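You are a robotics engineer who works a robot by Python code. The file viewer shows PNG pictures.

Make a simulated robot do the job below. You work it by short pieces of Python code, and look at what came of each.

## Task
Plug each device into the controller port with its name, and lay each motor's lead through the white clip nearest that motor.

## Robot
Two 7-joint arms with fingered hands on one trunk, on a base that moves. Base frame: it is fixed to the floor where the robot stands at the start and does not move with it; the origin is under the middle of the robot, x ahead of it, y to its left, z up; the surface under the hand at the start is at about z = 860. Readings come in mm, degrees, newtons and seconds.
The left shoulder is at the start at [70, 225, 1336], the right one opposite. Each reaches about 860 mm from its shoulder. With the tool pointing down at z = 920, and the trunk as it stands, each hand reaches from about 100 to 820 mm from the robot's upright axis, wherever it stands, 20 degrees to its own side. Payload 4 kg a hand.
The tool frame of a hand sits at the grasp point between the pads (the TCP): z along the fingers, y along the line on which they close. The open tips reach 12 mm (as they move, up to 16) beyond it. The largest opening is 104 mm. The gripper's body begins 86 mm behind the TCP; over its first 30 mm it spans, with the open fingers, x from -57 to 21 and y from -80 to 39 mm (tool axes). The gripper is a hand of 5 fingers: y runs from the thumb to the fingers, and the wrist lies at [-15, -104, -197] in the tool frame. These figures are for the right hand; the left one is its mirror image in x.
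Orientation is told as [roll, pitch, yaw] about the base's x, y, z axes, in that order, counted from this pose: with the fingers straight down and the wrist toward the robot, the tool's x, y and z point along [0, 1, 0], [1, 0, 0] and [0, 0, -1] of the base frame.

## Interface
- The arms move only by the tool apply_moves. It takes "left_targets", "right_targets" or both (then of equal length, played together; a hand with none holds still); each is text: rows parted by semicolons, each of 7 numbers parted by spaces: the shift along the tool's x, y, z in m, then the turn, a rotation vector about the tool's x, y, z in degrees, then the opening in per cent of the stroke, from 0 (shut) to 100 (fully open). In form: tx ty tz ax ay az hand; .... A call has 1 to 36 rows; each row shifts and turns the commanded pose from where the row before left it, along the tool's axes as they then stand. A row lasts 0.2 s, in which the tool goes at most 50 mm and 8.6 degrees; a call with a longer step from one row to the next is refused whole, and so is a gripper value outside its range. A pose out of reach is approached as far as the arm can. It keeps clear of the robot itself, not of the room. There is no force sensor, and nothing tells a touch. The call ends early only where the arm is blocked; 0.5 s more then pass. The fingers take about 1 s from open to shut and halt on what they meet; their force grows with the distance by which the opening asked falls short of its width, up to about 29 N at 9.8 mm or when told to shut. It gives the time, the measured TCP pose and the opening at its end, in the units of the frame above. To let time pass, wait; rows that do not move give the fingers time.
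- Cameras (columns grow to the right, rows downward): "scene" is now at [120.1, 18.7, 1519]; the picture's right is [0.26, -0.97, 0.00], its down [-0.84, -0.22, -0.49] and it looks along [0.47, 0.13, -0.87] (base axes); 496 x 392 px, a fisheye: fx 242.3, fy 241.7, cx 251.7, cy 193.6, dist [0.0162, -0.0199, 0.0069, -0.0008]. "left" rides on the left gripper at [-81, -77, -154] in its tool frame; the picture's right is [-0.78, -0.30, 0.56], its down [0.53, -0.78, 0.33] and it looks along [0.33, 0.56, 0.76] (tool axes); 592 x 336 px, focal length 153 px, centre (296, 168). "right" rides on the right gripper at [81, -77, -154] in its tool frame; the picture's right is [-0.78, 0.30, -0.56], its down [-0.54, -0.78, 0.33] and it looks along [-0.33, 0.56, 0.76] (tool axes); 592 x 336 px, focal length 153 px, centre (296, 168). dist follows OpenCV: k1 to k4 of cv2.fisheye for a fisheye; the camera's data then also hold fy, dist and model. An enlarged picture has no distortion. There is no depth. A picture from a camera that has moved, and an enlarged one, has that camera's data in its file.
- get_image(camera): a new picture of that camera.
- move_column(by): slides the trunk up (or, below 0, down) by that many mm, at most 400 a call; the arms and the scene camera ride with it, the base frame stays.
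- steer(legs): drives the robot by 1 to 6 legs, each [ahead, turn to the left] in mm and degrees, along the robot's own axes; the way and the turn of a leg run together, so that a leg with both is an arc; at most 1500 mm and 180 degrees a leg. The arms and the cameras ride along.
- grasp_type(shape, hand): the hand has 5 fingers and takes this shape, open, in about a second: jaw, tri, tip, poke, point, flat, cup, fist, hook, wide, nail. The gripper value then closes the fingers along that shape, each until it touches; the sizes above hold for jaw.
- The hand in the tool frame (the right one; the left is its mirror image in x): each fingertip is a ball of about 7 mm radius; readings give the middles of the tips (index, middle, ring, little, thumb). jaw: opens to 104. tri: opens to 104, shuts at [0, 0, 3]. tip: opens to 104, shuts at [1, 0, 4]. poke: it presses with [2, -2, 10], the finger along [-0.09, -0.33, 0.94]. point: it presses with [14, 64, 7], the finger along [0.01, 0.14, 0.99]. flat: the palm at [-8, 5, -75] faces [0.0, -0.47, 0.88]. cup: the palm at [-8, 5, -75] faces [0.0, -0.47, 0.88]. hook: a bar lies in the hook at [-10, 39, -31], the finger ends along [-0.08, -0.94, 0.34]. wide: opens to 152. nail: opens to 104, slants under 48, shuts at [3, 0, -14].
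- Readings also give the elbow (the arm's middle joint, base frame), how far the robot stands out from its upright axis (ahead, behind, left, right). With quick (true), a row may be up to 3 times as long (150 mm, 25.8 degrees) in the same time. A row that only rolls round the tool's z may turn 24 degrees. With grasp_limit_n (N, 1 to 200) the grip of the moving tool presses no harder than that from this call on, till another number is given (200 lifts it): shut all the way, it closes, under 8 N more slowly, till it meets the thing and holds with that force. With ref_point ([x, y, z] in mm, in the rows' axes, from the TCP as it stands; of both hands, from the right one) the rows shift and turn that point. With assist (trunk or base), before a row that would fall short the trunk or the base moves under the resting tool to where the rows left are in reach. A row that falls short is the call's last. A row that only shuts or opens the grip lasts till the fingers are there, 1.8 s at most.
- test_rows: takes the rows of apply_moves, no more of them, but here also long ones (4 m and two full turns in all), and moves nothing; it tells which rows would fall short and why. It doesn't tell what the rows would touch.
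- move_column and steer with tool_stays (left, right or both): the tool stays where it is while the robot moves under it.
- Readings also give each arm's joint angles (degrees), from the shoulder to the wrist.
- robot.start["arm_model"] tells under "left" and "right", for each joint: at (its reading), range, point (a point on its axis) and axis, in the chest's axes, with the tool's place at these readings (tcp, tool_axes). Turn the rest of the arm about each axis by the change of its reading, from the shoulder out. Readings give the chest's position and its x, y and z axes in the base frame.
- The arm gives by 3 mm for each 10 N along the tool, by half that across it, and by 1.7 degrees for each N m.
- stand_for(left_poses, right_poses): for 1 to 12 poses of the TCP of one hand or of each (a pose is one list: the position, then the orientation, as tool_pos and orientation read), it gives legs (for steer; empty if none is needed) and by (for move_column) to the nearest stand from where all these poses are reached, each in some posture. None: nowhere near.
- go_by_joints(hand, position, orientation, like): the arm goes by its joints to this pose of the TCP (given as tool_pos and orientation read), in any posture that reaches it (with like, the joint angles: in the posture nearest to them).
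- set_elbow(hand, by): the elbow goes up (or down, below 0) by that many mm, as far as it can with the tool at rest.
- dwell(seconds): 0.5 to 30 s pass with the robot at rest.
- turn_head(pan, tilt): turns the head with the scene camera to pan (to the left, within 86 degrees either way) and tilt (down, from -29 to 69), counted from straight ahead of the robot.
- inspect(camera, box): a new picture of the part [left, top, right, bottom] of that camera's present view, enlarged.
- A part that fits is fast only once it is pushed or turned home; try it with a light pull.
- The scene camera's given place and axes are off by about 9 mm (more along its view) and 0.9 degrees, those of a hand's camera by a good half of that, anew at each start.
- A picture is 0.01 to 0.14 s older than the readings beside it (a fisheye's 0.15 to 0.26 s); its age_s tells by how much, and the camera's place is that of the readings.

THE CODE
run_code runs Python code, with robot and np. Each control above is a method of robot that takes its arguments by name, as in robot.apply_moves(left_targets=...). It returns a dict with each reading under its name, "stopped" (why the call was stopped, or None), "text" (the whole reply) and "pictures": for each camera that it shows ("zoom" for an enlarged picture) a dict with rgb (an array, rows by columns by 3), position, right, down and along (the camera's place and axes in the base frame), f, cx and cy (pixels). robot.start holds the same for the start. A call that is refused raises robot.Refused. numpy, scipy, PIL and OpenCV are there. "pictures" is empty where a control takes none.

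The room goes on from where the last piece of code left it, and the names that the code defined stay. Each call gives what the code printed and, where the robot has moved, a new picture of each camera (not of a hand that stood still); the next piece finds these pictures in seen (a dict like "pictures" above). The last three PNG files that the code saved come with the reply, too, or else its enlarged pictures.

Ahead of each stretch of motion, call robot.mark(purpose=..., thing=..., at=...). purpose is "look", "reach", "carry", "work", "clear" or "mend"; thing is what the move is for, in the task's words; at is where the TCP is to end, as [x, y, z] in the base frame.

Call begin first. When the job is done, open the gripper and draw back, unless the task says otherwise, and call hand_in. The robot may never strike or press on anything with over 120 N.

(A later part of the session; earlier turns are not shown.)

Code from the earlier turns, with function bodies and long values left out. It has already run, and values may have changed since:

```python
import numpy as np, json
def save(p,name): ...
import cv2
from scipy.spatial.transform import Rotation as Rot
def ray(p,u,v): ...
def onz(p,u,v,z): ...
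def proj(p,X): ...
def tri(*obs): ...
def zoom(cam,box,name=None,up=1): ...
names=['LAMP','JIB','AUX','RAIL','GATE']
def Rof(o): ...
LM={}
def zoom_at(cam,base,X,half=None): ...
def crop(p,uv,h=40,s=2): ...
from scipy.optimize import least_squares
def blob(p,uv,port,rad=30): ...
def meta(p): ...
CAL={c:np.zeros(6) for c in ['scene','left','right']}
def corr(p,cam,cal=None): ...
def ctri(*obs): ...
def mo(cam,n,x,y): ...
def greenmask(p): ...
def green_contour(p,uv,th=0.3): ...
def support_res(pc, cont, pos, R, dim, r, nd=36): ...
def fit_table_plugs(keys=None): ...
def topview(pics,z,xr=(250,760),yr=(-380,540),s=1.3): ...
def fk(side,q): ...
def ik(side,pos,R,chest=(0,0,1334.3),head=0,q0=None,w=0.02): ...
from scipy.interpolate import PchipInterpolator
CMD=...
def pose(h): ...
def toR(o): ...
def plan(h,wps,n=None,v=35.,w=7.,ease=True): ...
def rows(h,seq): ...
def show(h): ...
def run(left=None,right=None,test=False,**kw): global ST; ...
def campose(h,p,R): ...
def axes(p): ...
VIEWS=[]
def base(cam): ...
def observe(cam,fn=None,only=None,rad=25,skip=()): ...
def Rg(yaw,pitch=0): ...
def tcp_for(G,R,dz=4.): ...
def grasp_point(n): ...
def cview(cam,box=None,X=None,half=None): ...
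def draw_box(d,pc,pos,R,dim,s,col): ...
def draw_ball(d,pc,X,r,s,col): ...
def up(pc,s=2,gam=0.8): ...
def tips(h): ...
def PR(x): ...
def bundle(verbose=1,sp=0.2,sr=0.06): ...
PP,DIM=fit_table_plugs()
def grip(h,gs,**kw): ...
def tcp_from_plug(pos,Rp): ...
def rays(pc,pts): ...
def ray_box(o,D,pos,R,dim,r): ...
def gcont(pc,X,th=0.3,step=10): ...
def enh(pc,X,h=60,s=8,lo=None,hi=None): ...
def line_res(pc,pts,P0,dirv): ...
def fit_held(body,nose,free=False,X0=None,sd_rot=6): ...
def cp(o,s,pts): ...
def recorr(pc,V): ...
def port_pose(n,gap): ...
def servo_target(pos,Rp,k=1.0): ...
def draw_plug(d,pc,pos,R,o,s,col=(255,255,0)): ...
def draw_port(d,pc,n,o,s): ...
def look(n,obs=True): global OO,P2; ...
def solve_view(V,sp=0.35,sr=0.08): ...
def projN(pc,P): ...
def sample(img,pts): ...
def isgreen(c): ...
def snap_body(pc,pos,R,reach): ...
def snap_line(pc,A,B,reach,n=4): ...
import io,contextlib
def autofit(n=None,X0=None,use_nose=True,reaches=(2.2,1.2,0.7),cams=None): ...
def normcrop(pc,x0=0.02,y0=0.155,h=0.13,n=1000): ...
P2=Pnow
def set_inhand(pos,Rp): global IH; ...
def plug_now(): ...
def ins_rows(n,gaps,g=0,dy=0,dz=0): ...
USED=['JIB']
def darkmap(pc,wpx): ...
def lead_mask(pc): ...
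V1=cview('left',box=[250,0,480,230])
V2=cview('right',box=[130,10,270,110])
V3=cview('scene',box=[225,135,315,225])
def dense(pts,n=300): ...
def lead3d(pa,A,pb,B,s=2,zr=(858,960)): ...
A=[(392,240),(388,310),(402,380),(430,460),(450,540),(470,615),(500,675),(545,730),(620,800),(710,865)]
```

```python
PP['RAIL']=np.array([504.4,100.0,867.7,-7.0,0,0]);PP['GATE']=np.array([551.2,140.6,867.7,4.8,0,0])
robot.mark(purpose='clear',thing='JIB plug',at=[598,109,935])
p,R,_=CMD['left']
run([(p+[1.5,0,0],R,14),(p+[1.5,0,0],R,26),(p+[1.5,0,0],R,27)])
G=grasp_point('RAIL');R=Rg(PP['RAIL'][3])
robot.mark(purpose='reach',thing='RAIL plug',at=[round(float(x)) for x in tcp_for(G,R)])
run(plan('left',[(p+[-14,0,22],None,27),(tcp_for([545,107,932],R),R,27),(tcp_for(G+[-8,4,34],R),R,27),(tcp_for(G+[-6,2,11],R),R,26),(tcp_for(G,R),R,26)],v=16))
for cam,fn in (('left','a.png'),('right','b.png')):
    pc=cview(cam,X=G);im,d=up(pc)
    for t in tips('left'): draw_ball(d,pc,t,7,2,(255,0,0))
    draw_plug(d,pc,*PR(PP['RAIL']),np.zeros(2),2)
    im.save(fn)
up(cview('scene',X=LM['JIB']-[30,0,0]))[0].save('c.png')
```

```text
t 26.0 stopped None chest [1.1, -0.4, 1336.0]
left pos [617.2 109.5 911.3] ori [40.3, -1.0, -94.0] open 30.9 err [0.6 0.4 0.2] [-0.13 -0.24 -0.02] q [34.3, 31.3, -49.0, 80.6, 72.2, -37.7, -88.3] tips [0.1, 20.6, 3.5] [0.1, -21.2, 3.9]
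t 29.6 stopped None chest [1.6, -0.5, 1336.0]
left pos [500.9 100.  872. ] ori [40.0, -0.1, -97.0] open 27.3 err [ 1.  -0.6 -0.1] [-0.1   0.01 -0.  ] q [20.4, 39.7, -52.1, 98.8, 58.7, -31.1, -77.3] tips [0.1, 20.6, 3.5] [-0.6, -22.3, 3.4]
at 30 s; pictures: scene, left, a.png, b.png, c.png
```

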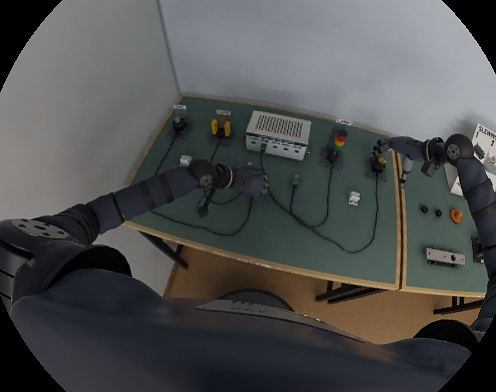

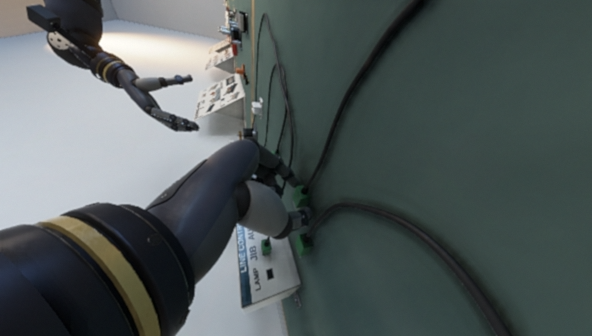

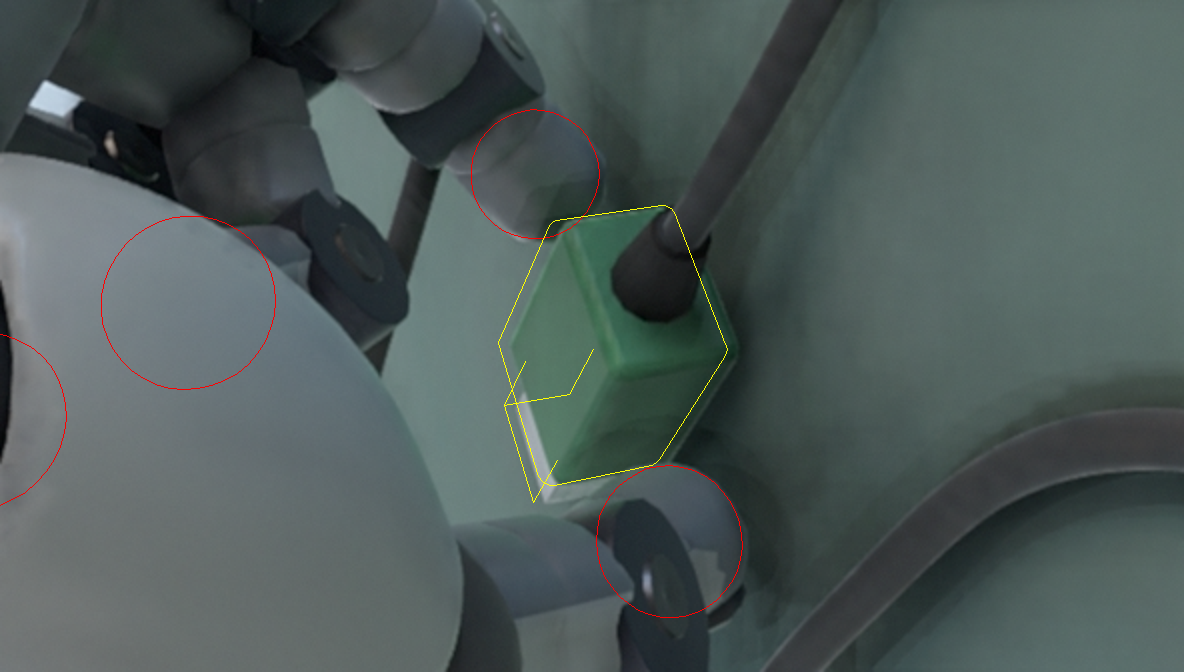

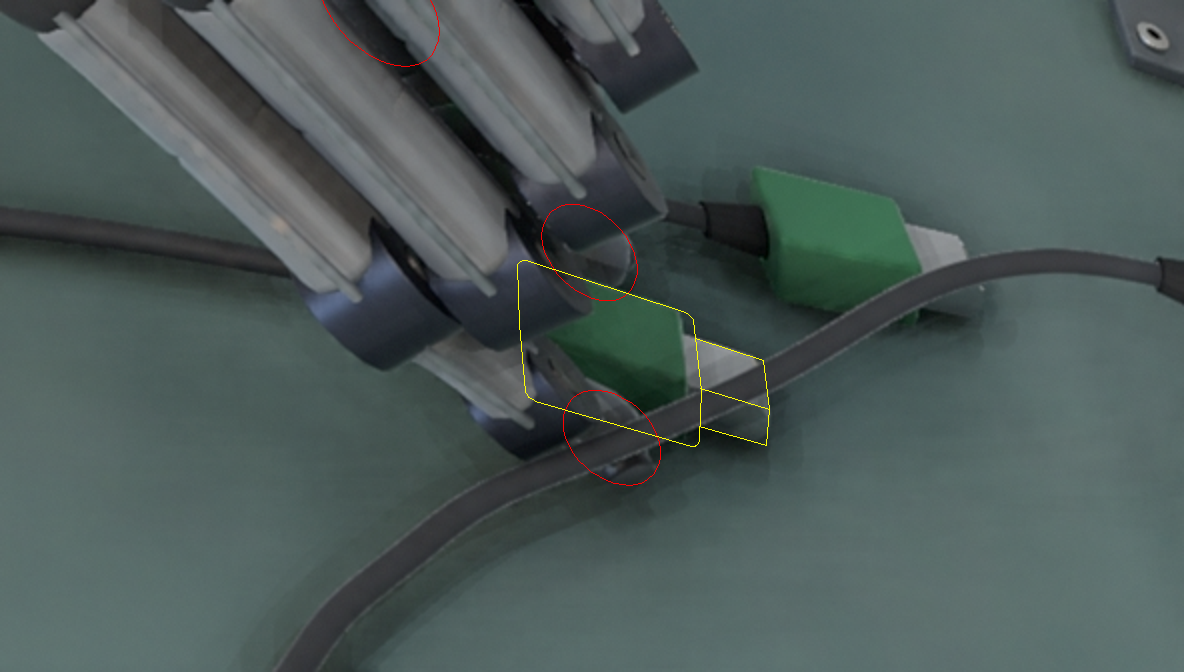

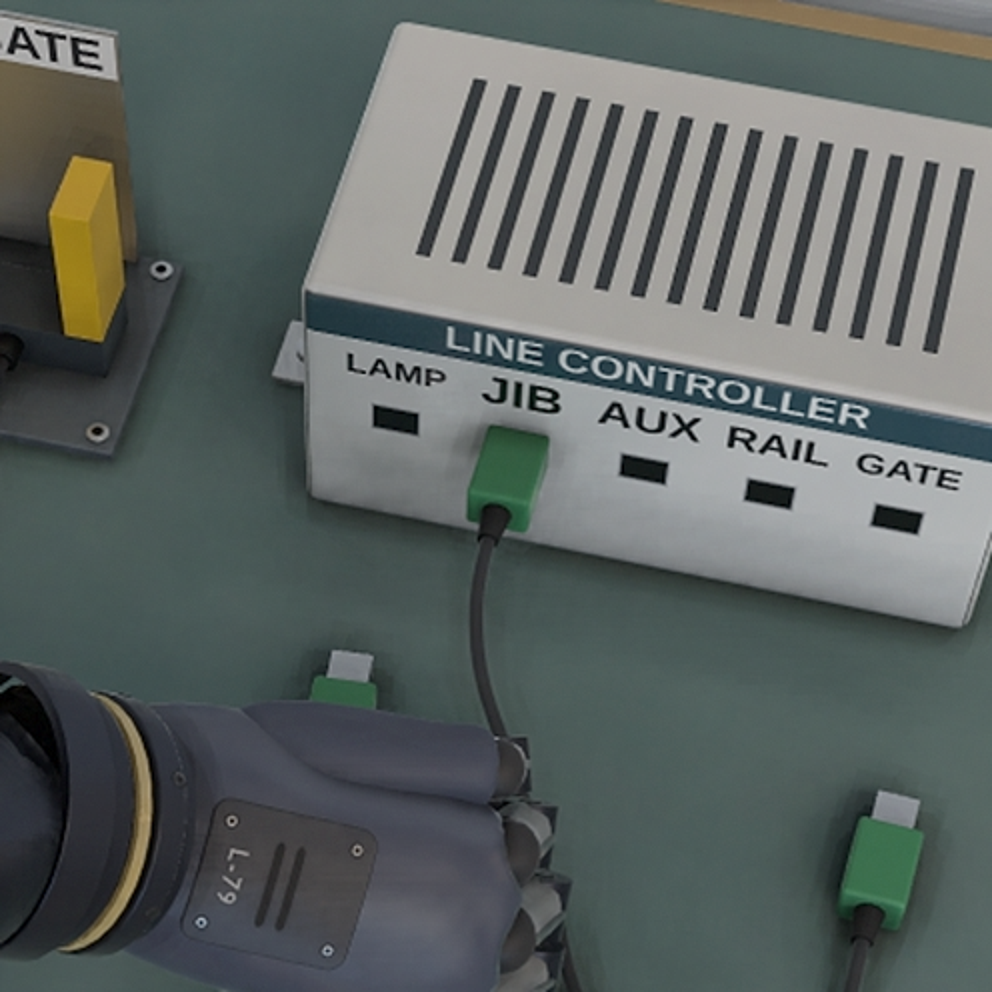

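```python
grip('left',[0],grasp_limit_n=20)
set_inhand(PP['RAIL'][:3]+[-0.5,0,-1.0],Rot.from_euler('ZYX',[PP['RAIL'][3]+1.5,0,0.5],degrees=True).as_matrix())
T,R=tcp_from_plug(port_pose('RAIL',5.5),np.eye(3));print(T)
robot.mark(purpose='carry',thing='RAIL plug',at=[round(float(x)) for x in T])
p0=CMD['left'][0]
run(plan('left',[(p0+[-4,3,20],None),(p0+[0,-2,48],None),([548,55,922],R),(T+[-14,0,1],R),(T,R)],v=15,w=3))
look('RAIL');pos,Rp=autofit('RAIL',reaches=(3,2,1.2,0.7))
```

```text
t 31.1 stopped None chest [1.2, -0.3, 1336.0]
left pos [500.2 100.9 871.2] ori [40.0, -0.1, -97.0] open 12.2 err [ 0.3  0.3 -0.9] [-0.1   0.01 -0.  ] q [20.3, 39.7, -52.1, 98.8, 58.6, -31.1, -77.3] tips [-1.5, 11.4, 4.5] [-0.4, -14.5, 2.2]
[598.47029122  37.0330896  910.86058282]
t 34.8 stopped None chest [1.3, -0.5, 1336.0]
left pos [597.1  36.5 911.3] ori [40.5, -0.4, -91.8] open 11.8 err [-1.4 -0.5  0.4] [ 0.09 -0.49 -0.3 ] q [32.2, 23.7, -50.3, 85.1, 50.7, -38.9, -69.3] tips [-0.9, 12.8, 3.5] [-0.4, -14.5, 2.2]
right 8 ['AUX', 'GATE', 'l1', 'l2', 'j1', 'cr1']
  d [ 0.79  0.45  0.27 -0.02  0.19  0.02] max res 13.6
left 8 ['LAMP', 'AUX']
  d [-0.81 -0.26 -0.05  0.03 -0.11  0.03] max res 0.8
plug [602.54  36.82 905.5 ] nose [-5.5  0.   0. ] [-0.  0. -0.]
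pos [601.55  39.17 906.64] ypr [-1.7 -0.4  2.9] nose tip [626.54  38.42 906.8 ] sd [0.05 0.04 0.03 0.3  0.15 0.2 ] dims [25.8  18.   14.    1.45 11.8   8.1  10.7 ]
nose tip - port [-6.5  1.6  1.3]
at 35 s; pictures: scene, left, a.png, b.png
```

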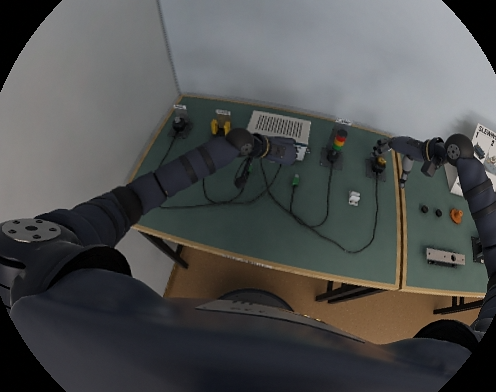

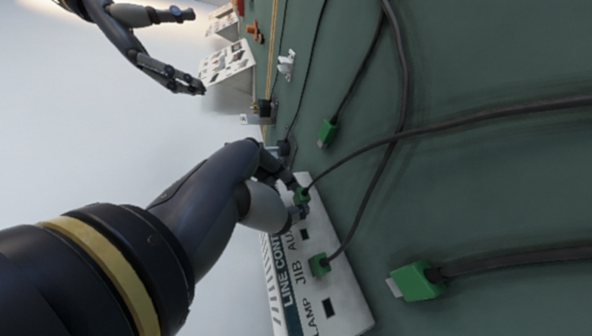

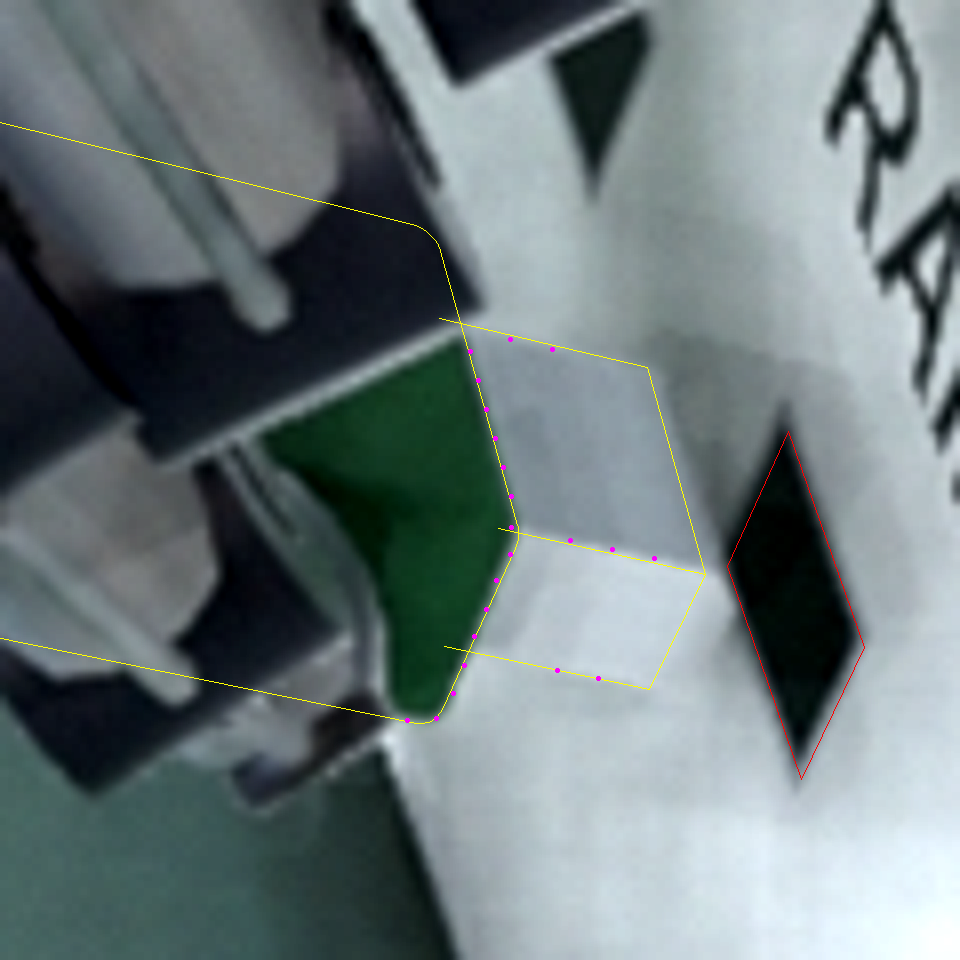

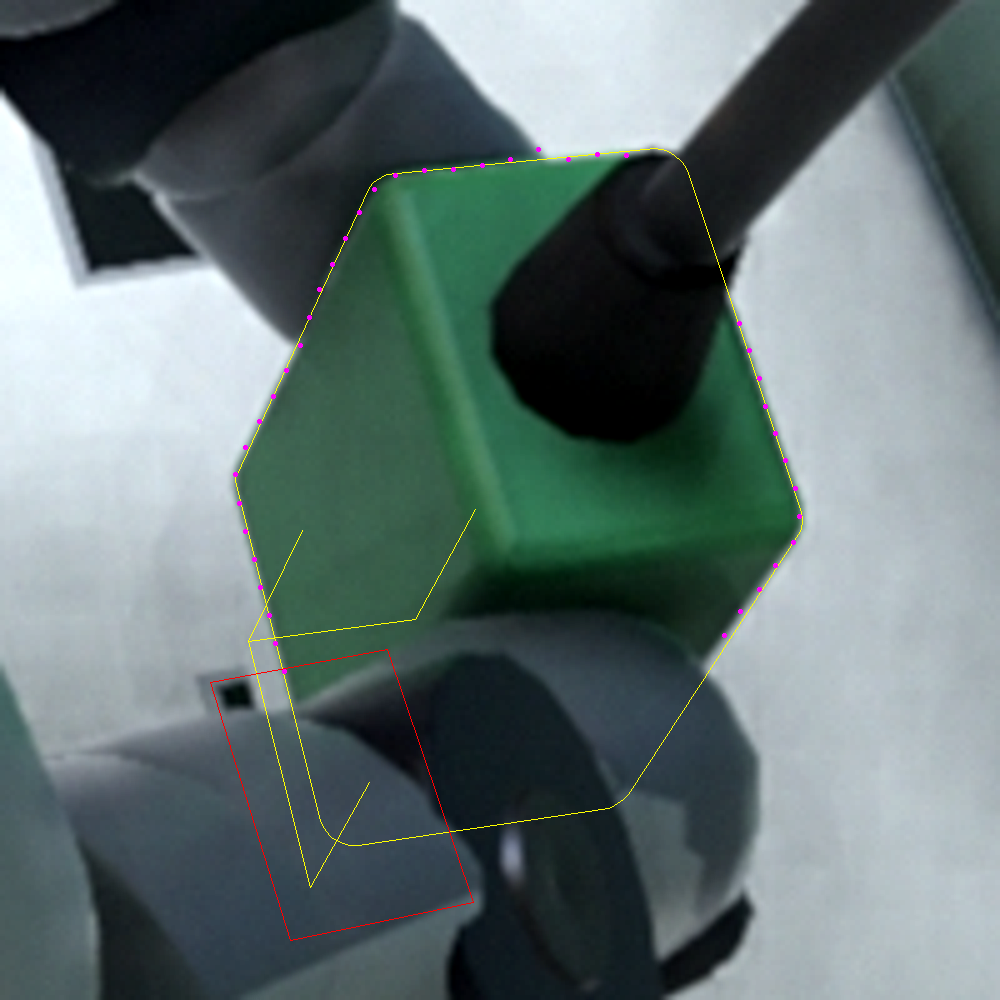

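```python
def look(n,rl=None,ll=None):
    global P2,OO
    X,Rp=plug_now();P2={};OO={}
    for c in ('right','left'):
        pc=cview(c,X=X+[8,0,0])
        only=(rl if c=='right' else ll) or [k for k in (names+['l1','l2','l3','cr1','cr2','j1'] if c=='right' else names+['g2','g3']) if k!=n and k not in USED]
        V=observe(c,rad=12 if c=='right' else 16,only=only)
        for it in range(3):
            e=solve_view(V)
            if e is None or e.max()<2.5 or len(e)<3: break
            k=list(V['obs'])[e.argmax()];print('  drop',k);V['obs'].pop(k)
        P2[c]=recorr(pc,V)
def solve_view(V,sp=0.7,sr=0.12):
    for i,W in enumerate(VIEWS):
        if W is V: VIEWS.pop(i);break
    if not V['obs']: return None
    k=CAL[V['cam']];P=np.array([LM[n] for n in V['obs']]);dd=np.array([d/np.linalg.norm(d) for d in V['obs'].values()])
    def res(d):
        o=V['pos']+V['A']@(k[:3]+d[:3]);B=V['A']@Rot.from_rotvec(np.radians(k[3:])).as_matrix()@Rot.from_rotvec(np.radians(d[3:])).as_matrix();e=P-o
        return np.concatenate([(np.cross(e,dd@B.T)/np.hypot(0.12,np.linalg.norm(e,axis=1)*0.0003)[:,None]).ravel(),d[:3]/sp,d[3:]/sr])
    s=least_squares(res,np.zeros(6),loss='soft_l1',f_scale=1.5);V['d']=s.x;e=np.linalg.norm(s.fun[:-6].reshape(-1,3),axis=1);print('  d',s.x.round(2),'res',e.round(1));return e
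look('RAIL',rl=['RAIL','GATE','l1','l2','l3','cr1','cr2','j1']);pos,Rp=autofit('RAIL',(pos,Rp))
```

```text
right 8 ['RAIL', 'GATE', 'l1', 'l2', 'l3', 'j1', 'cr1', 'cr2']
  d [ 1.11  0.22  1.21 -0.07  0.12  0.02] res [2.  1.2 0.5 0.4 0.6 0.2 0.2 0.6]
left 8 ['LAMP', 'AUX']
  d [-0.95 -0.44 -0.24  0.02 -0.09  0.01] res [0.4 0.6]
pos [601.79  38.79 906.52] ypr [-2.3 -0.4  3. ] nose tip [626.77  37.78 906.72] sd [0.05 0.03 0.03 0.29 0.14 0.19] dims [25.8  18.   14.    1.45 11.8   8.1  10.7 ]
nose tip - port [-6.28  0.96  1.22]
at 35 s; pictures: a.png, b.png
```

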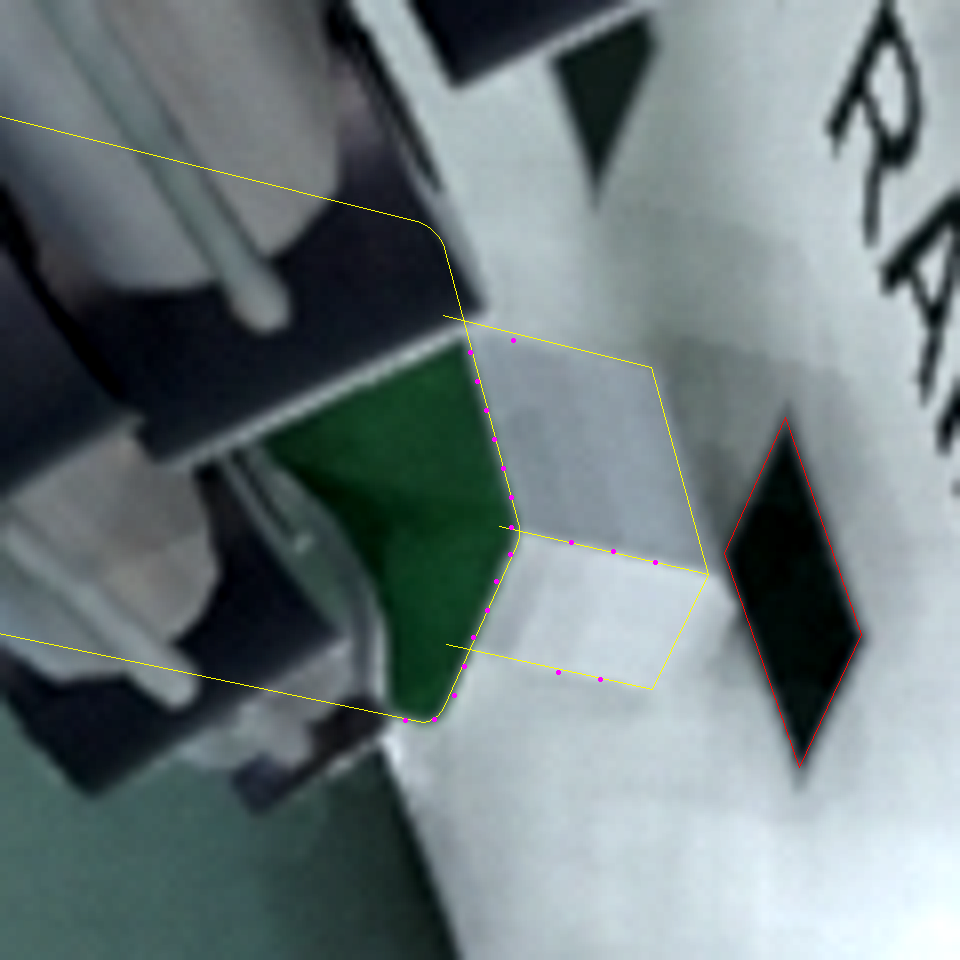

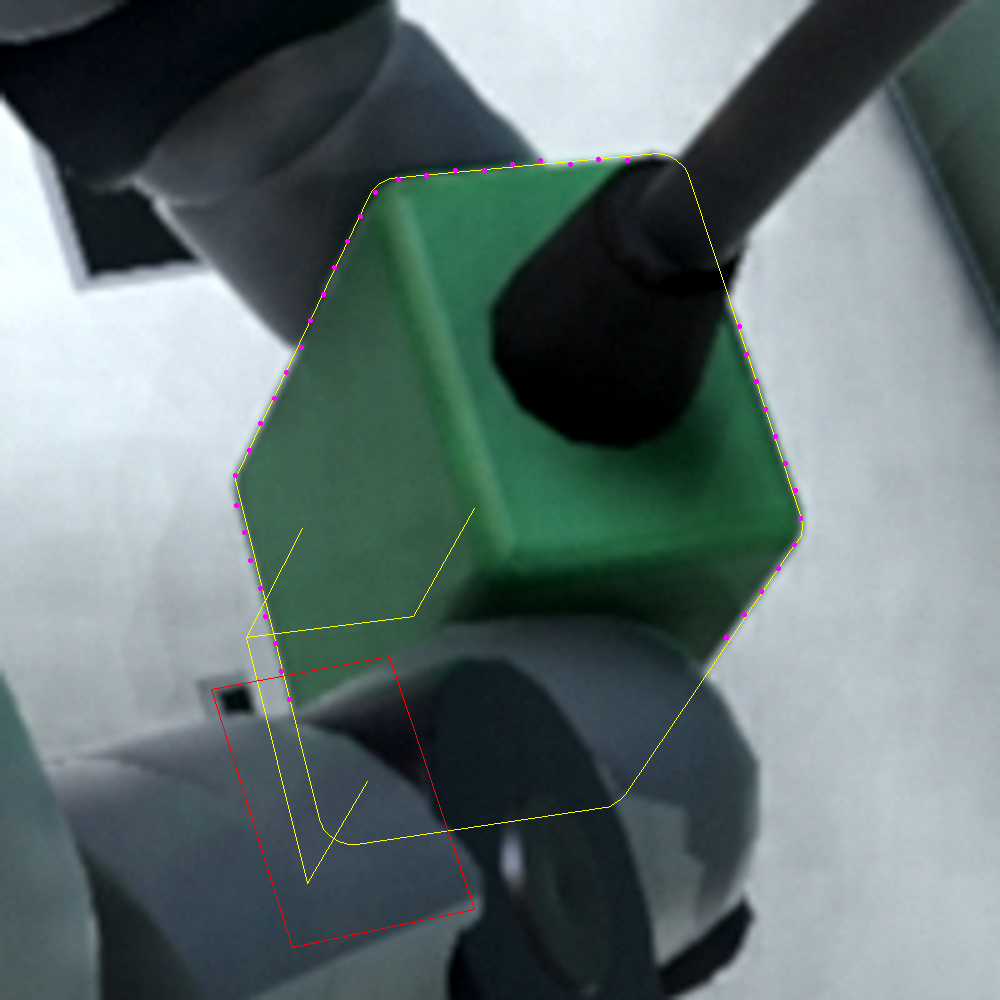

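```python
set_inhand(pos,Rot.from_euler('ZYX',[-1.8,-0.4,2.5],degrees=True).as_matrix())
robot.mark(purpose='work',thing='RAIL plug',at=[616,35,910])
run(ins_rows('RAIL',[5,3,1.5,0,-2,-4,-5]))
look('RAIL',rl=['GATE','l1','l2','l3','cr1','cr2','j1']);pos,Rp=autofit('RAIL',(plug_now()[0]-[1.5,0,0],np.eye(3)),use_nose=False,reaches=(3,2,1.2,0.7))
```

```text
t 36.9 stopped None chest [-0.5, -0.8, 1336.0]
left pos [607.9  33.2 910.8] ori [39.7, -2.9, -89.7] open 11.8 err [-1.9 -1.9  0.9] [ 0.1 -0.1  0. ] q [32.7, 22.4, -49.6, 82.3, 52.7, -36.9, -69.5] tips [-1.3, 10.9, 3.4] [-1.8, -14.8, 1.5]
right 8 ['GATE', 'l1', 'l2', 'l3', 'j1', 'cr1', 'cr2']
  d [-0.14 -0.64  1.39  0.03  0.01  0.09] res [0.2 0.3 0.4 0.  0.2 0.3 0.3]
left 8 ['LAMP', 'AUX']
  d [-0.22  0.15 -0.72 -0.04  0.04  0.1 ] res [0.9 0.7]
pos [610.65  35.77 905.76] ypr [ 4.   0.9 -1.1] nose tip [635.59  37.5  905.38] sd [0.06 0.04 0.03 0.34 0.15 0.29] dims [25.8  18.   14.    1.45 11.8   8.1  10.7 ]
nose tip - port [ 2.54  0.68 -0.11]
at 37 s; pictures: scene, left, a.png, b.png
```

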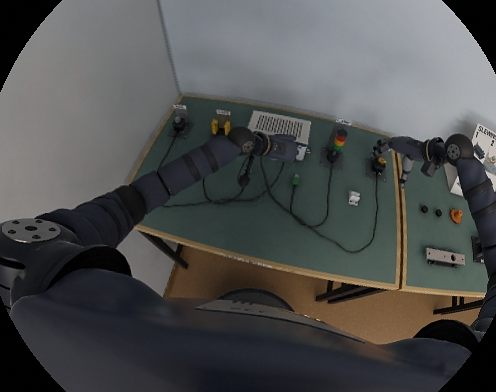

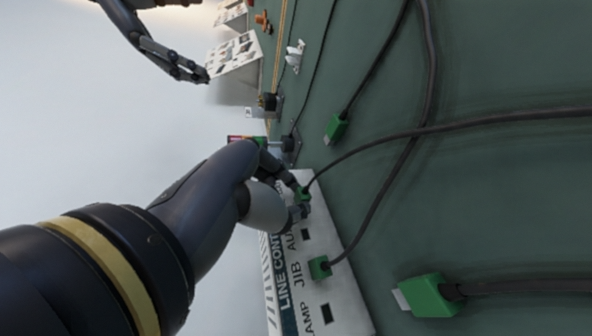

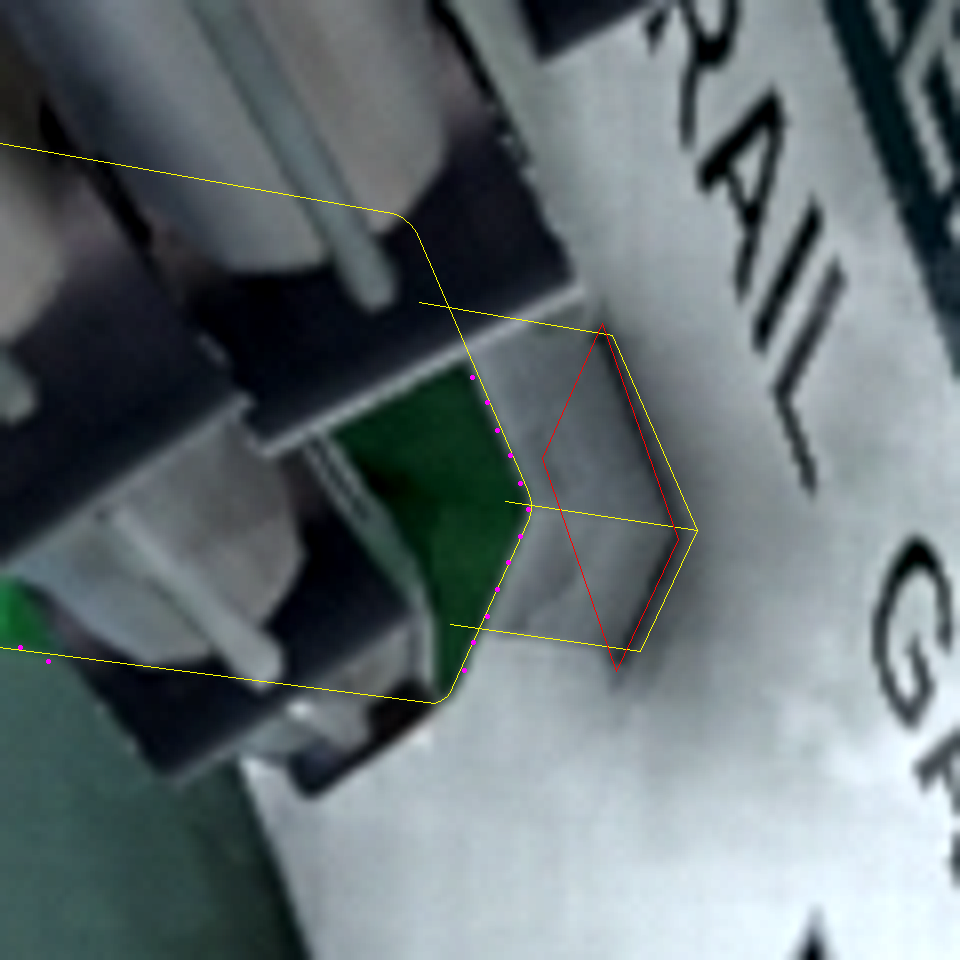

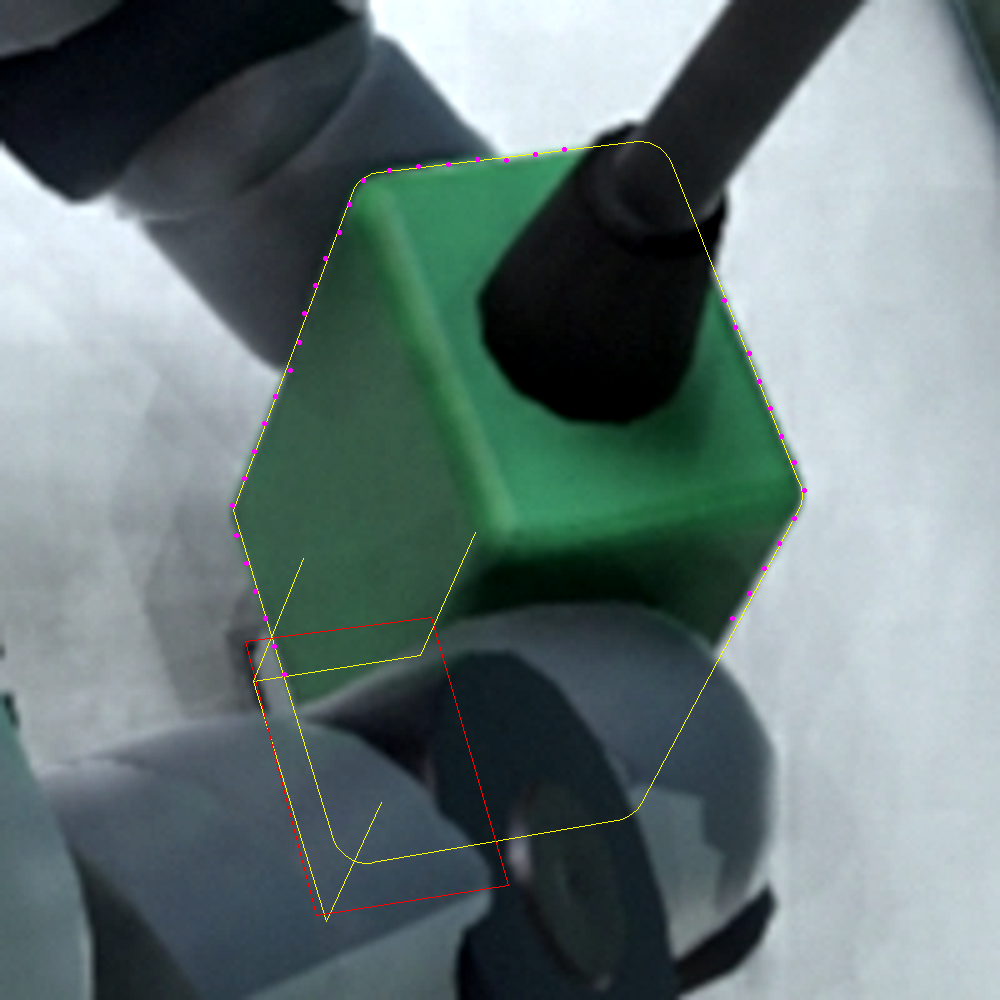

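```python
Xc,_=plug_now();c0,R0c,_=CMD['left']
set_inhand(np.array([Xc[0],35.95,905.6]),Rot.from_euler('ZYX',[3.5,0.5,-1.0],degrees=True).as_matrix())
run(ins_rows('RAIL',[-5.5,-7,-9.5,-12,-14.5,-17,-19,-20.5,-21.5],dz=-0.3))
look('RAIL',rl=['GATE','l1','l2','l3','cr1','cr2','j1']);pos,Rp=autofit('RAIL',(LM['RAIL']-[13.5,0,0],np.eye(3)),use_nose=False,reaches=(3,2,1.2,0.7))
```

```text
t 39.0 stopped None chest [-2.7, -0.6, 1336.8]
left pos [619.5  35.9 911.5] ori [40.0, -1.9, -93.4] open 13.2 err [-6.7 -0.2  2. ] [ 0.07  0.04 -0.18] q [36.2, 22.2, -51.5, 77.7, 61.0, -37.2, -78.2] tips [-1.5, 11.1, 3.7] [-2.7, -14.3, 2.1]
right 8 ['GATE', 'l1', 'l2', 'l3', 'j1', 'cr1', 'cr2']
  d [ 0.79 -1.45  0.7   0.05  0.12  0.14] res [0.1 0.2 0.2 0.7 0.6 0.7 0.4]
left 8 ['LAMP', 'AUX']
  d [-0.52 -0.72  0.43  0.08 -0.04  0.02] res [0.1 0.2]
pos [620.2   36.59 905.16] ypr [ 2.1  0.  -1.2] nose tip [645.18  37.49 905.14] sd [0.06 0.05 0.03 0.34 0.17 0.33] dims [25.8  18.   14.    1.45 11.8   8.1  10.7 ]
nose tip - port [12.14  0.67 -0.35]
at 39 s; pictures: scene, left, a.png, b.png
```

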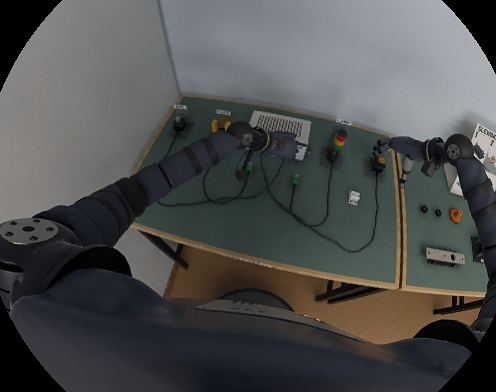

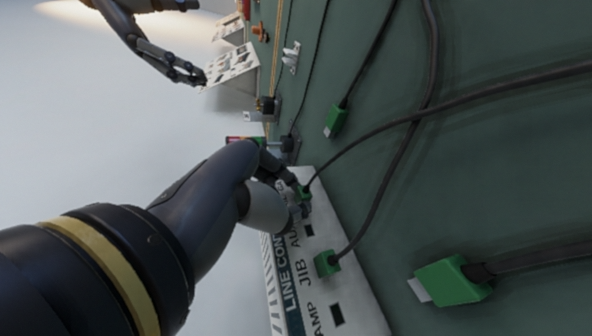

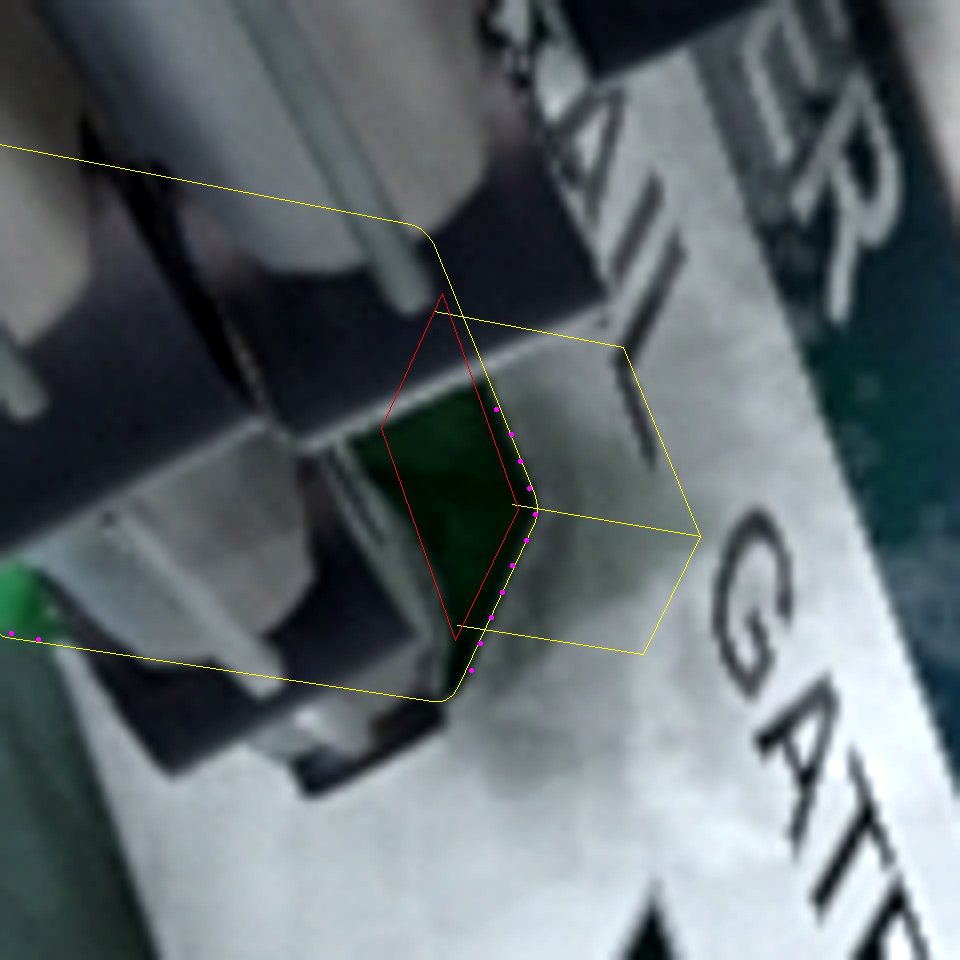

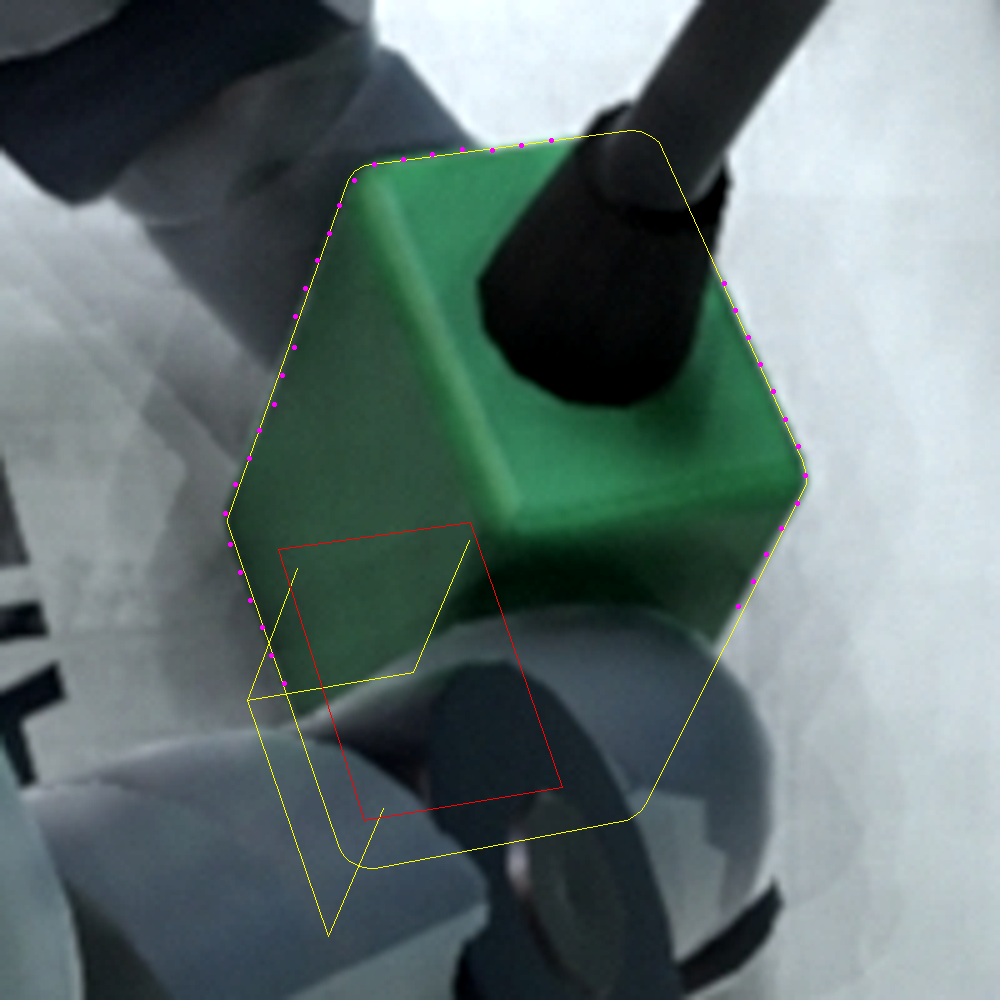

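```python
run(ins_rows('RAIL',[-18,-14.5,-12,-10.5],dz=-0.2))
look('RAIL',rl=['GATE','l1','l2','l3','cr1','cr2','j1']);pos,Rp=autofit('RAIL',(LM['RAIL']-[13.5,0,0],np.eye(3)),use_nose=False,reaches=(3,2,1.2,0.7))
def refit_plug(n,cams,fn=None):
    pos0,R0_=PR(PP[n]);pcs=[cview(c,X=pos0,half=(70,42) if c=='left' else None) for c in cams]
    for reach in (4,2,0.9):
        b=[(pc,snap_body(pc,pos0,R0_,reach)) for pc in pcs];b=[x for x in b if len(x[1])]
        buf=io.StringIO()
        with contextlib.redirect_stdout(buf): pos0,R0_,m=fit_held(b,[],False,(pos0,R0_))
    print(n,[len(x[1]) for x in b],buf.getvalue().split('\n')[0])
    if fn:
        im,d=up(pcs[0]);draw_plug(d,pcs[0],pos0,R0_,np.zeros(2),2);im.save(fn)
    return pos0,R0_
refit_plug('GATE',['scene','left','right'],'c.png');refit_plug('LAMP',['scene','left','right']);
```

```text
t 39.9 stopped None chest [-0.4, -0.4, 1336.3]
left pos [618.3  35.4 910.5] ori [40.4, -2.0, -93.2] open 12.3 err [ 3.1 -0.7  0.9] [-0.05 -0.35  0.03] q [35.3, 22.8, -51.3, 79.3, 59.7, -36.7, -77.1] tips [-1.5, 11.1, 3.7] [-1.4, -15.1, 1.9]
right 8 ['GATE', 'l1', 'l2', 'l3', 'j1', 'cr1', 'cr2']
  d [ 0.77 -0.33  1.28  0.    0.1   0.05] res [0.1 0.4 0.2 0.5 0.2 0.5 0.3]
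left 8 ['LAMP', 'AUX']
  d [ 0.18  0.12 -0.31 -0.03  0.   -0.03] res [0.3 0.2]
pos [620.26  37.01 905.33] ypr [ 1.   0.3 -0.2] nose tip [645.25  37.44 905.19] sd [0.05 0.05 0.03 0.34 0.16 0.3 ] dims [25.8  18.   14.    1.45 11.8   8.1  10.7 ]
nose tip - port [12.21  0.62 -0.3 ]
GATE [46, 43, 32] pos [551.33 139.76 868.19] ypr [4.8 1.9 0.6] nose tip [576.23 141.86 867.38] sd [0.05 0.02 0.06 0.19 0.25 0.11] dims [25.8  18.   14.    1.45 11.8   8.1  10.7 ]
LAMP [62, 50, 41] pos [542.2  -15.22 867.32] ypr [-2.3 -0.1  1. ] nose tip [567.18 -16.2  867.38] sd [0.03 0.03 0.03 0.37 0.19 0.21] dims [25.8  18.   14.    1.45 11.8   8.1  10.7 ]
at 40 s; pictures: scene, a.png, b.png, c.png
```

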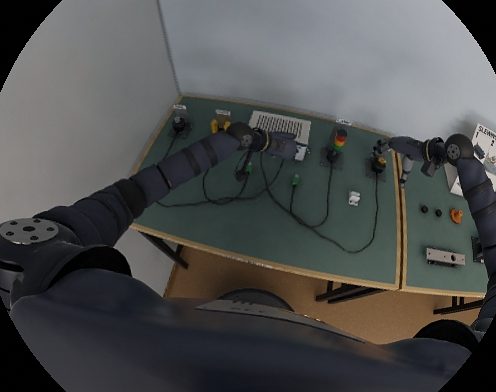

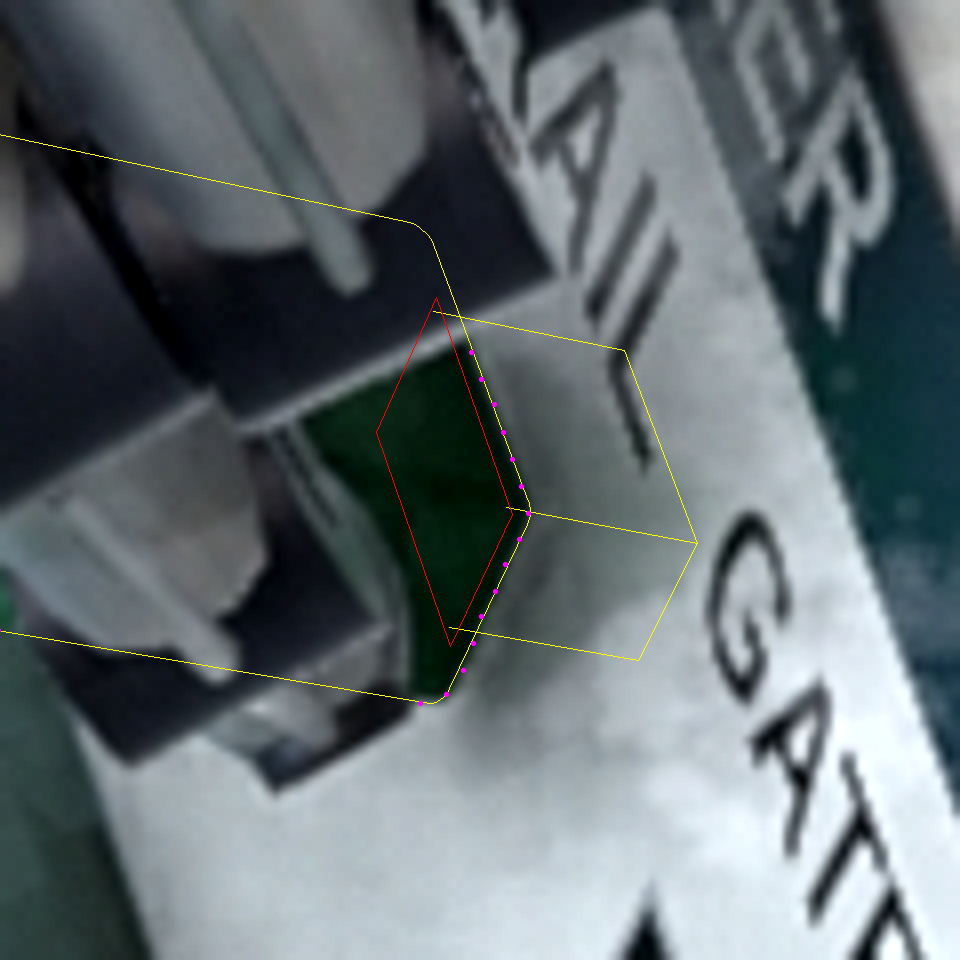

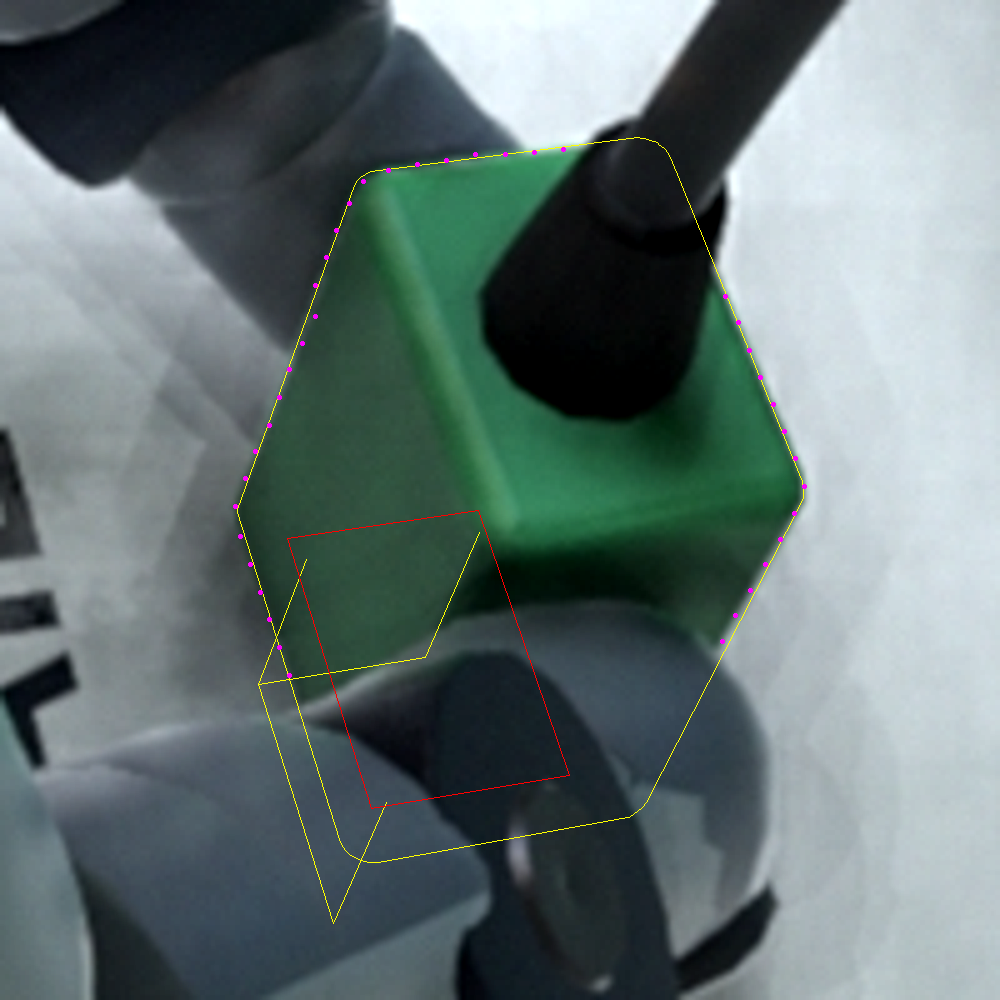

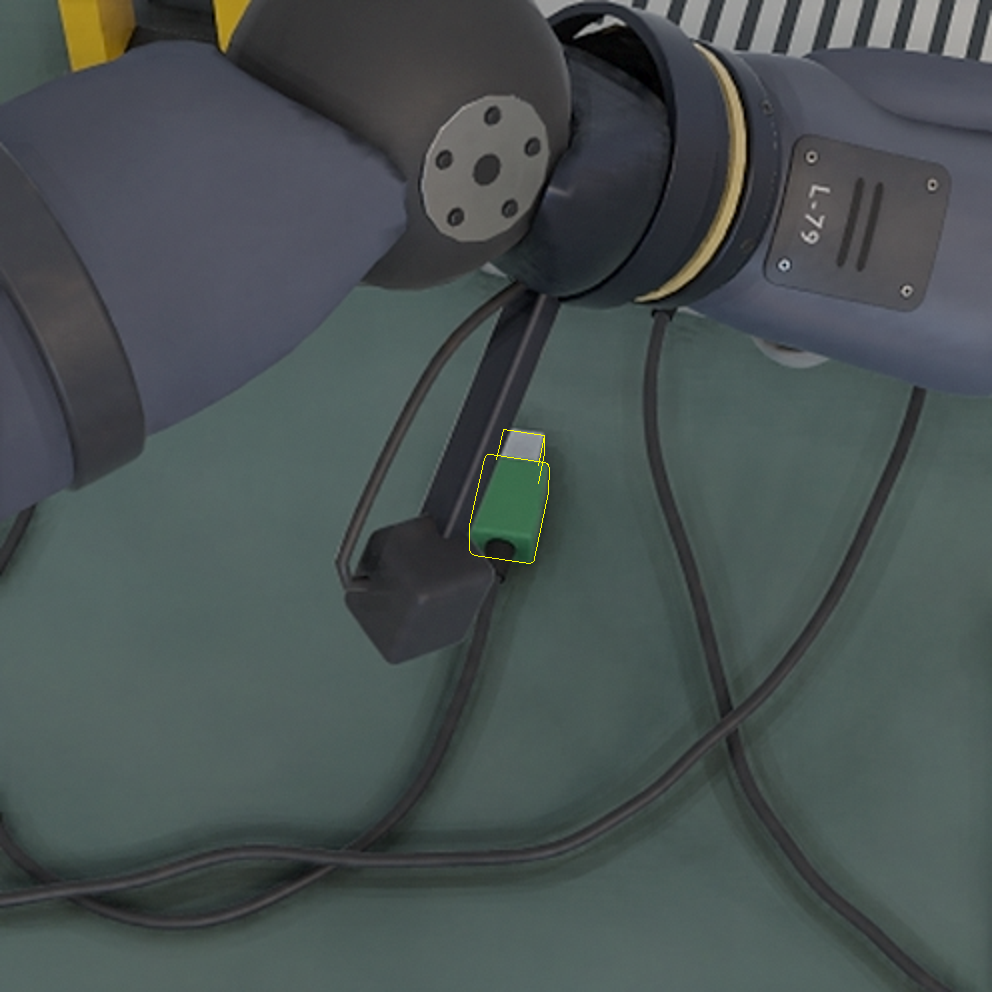

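```python
USED=['JIB','RAIL']
pc=P2['left'];p,R=pose('left')
def on_toolx(pc,uv,x):
    o,d=ray(pc,*uv);ol=R.T@(o-p);dl=R.T@d;q=ol+dl*(x-ol[0])/dl[0];return q.round(1),(p+R@q-pos).round(1)
print('thumb disc centre',on_toolx(pc,OO['left']+np.array([560,865])/5,-10.5),'top',on_toolx(pc,OO['left']+np.array([490,652])/5,-10.5))
v=cview('left',X=pos,half=(49,28));im,d=up(v);im.save('a.png');VH=v
def tiles_now(ls=(105,205,305),ts=(90,180)): return [corr(zoom('scene',[l,t,l+120,t+120]),'scene') for l in ls for t in ts]
topview(tiles_now(),863).save('b.png')
```

```text
thumb disc centre (array([-10.5, -25. , -18.2]), array([-20.3,  24.7,  11.3])) top (array([-10.5, -17. , -17.9]), array([-20.5,  16.7,  11.4]))
at 40 s; pictures: a.png, b.png
```

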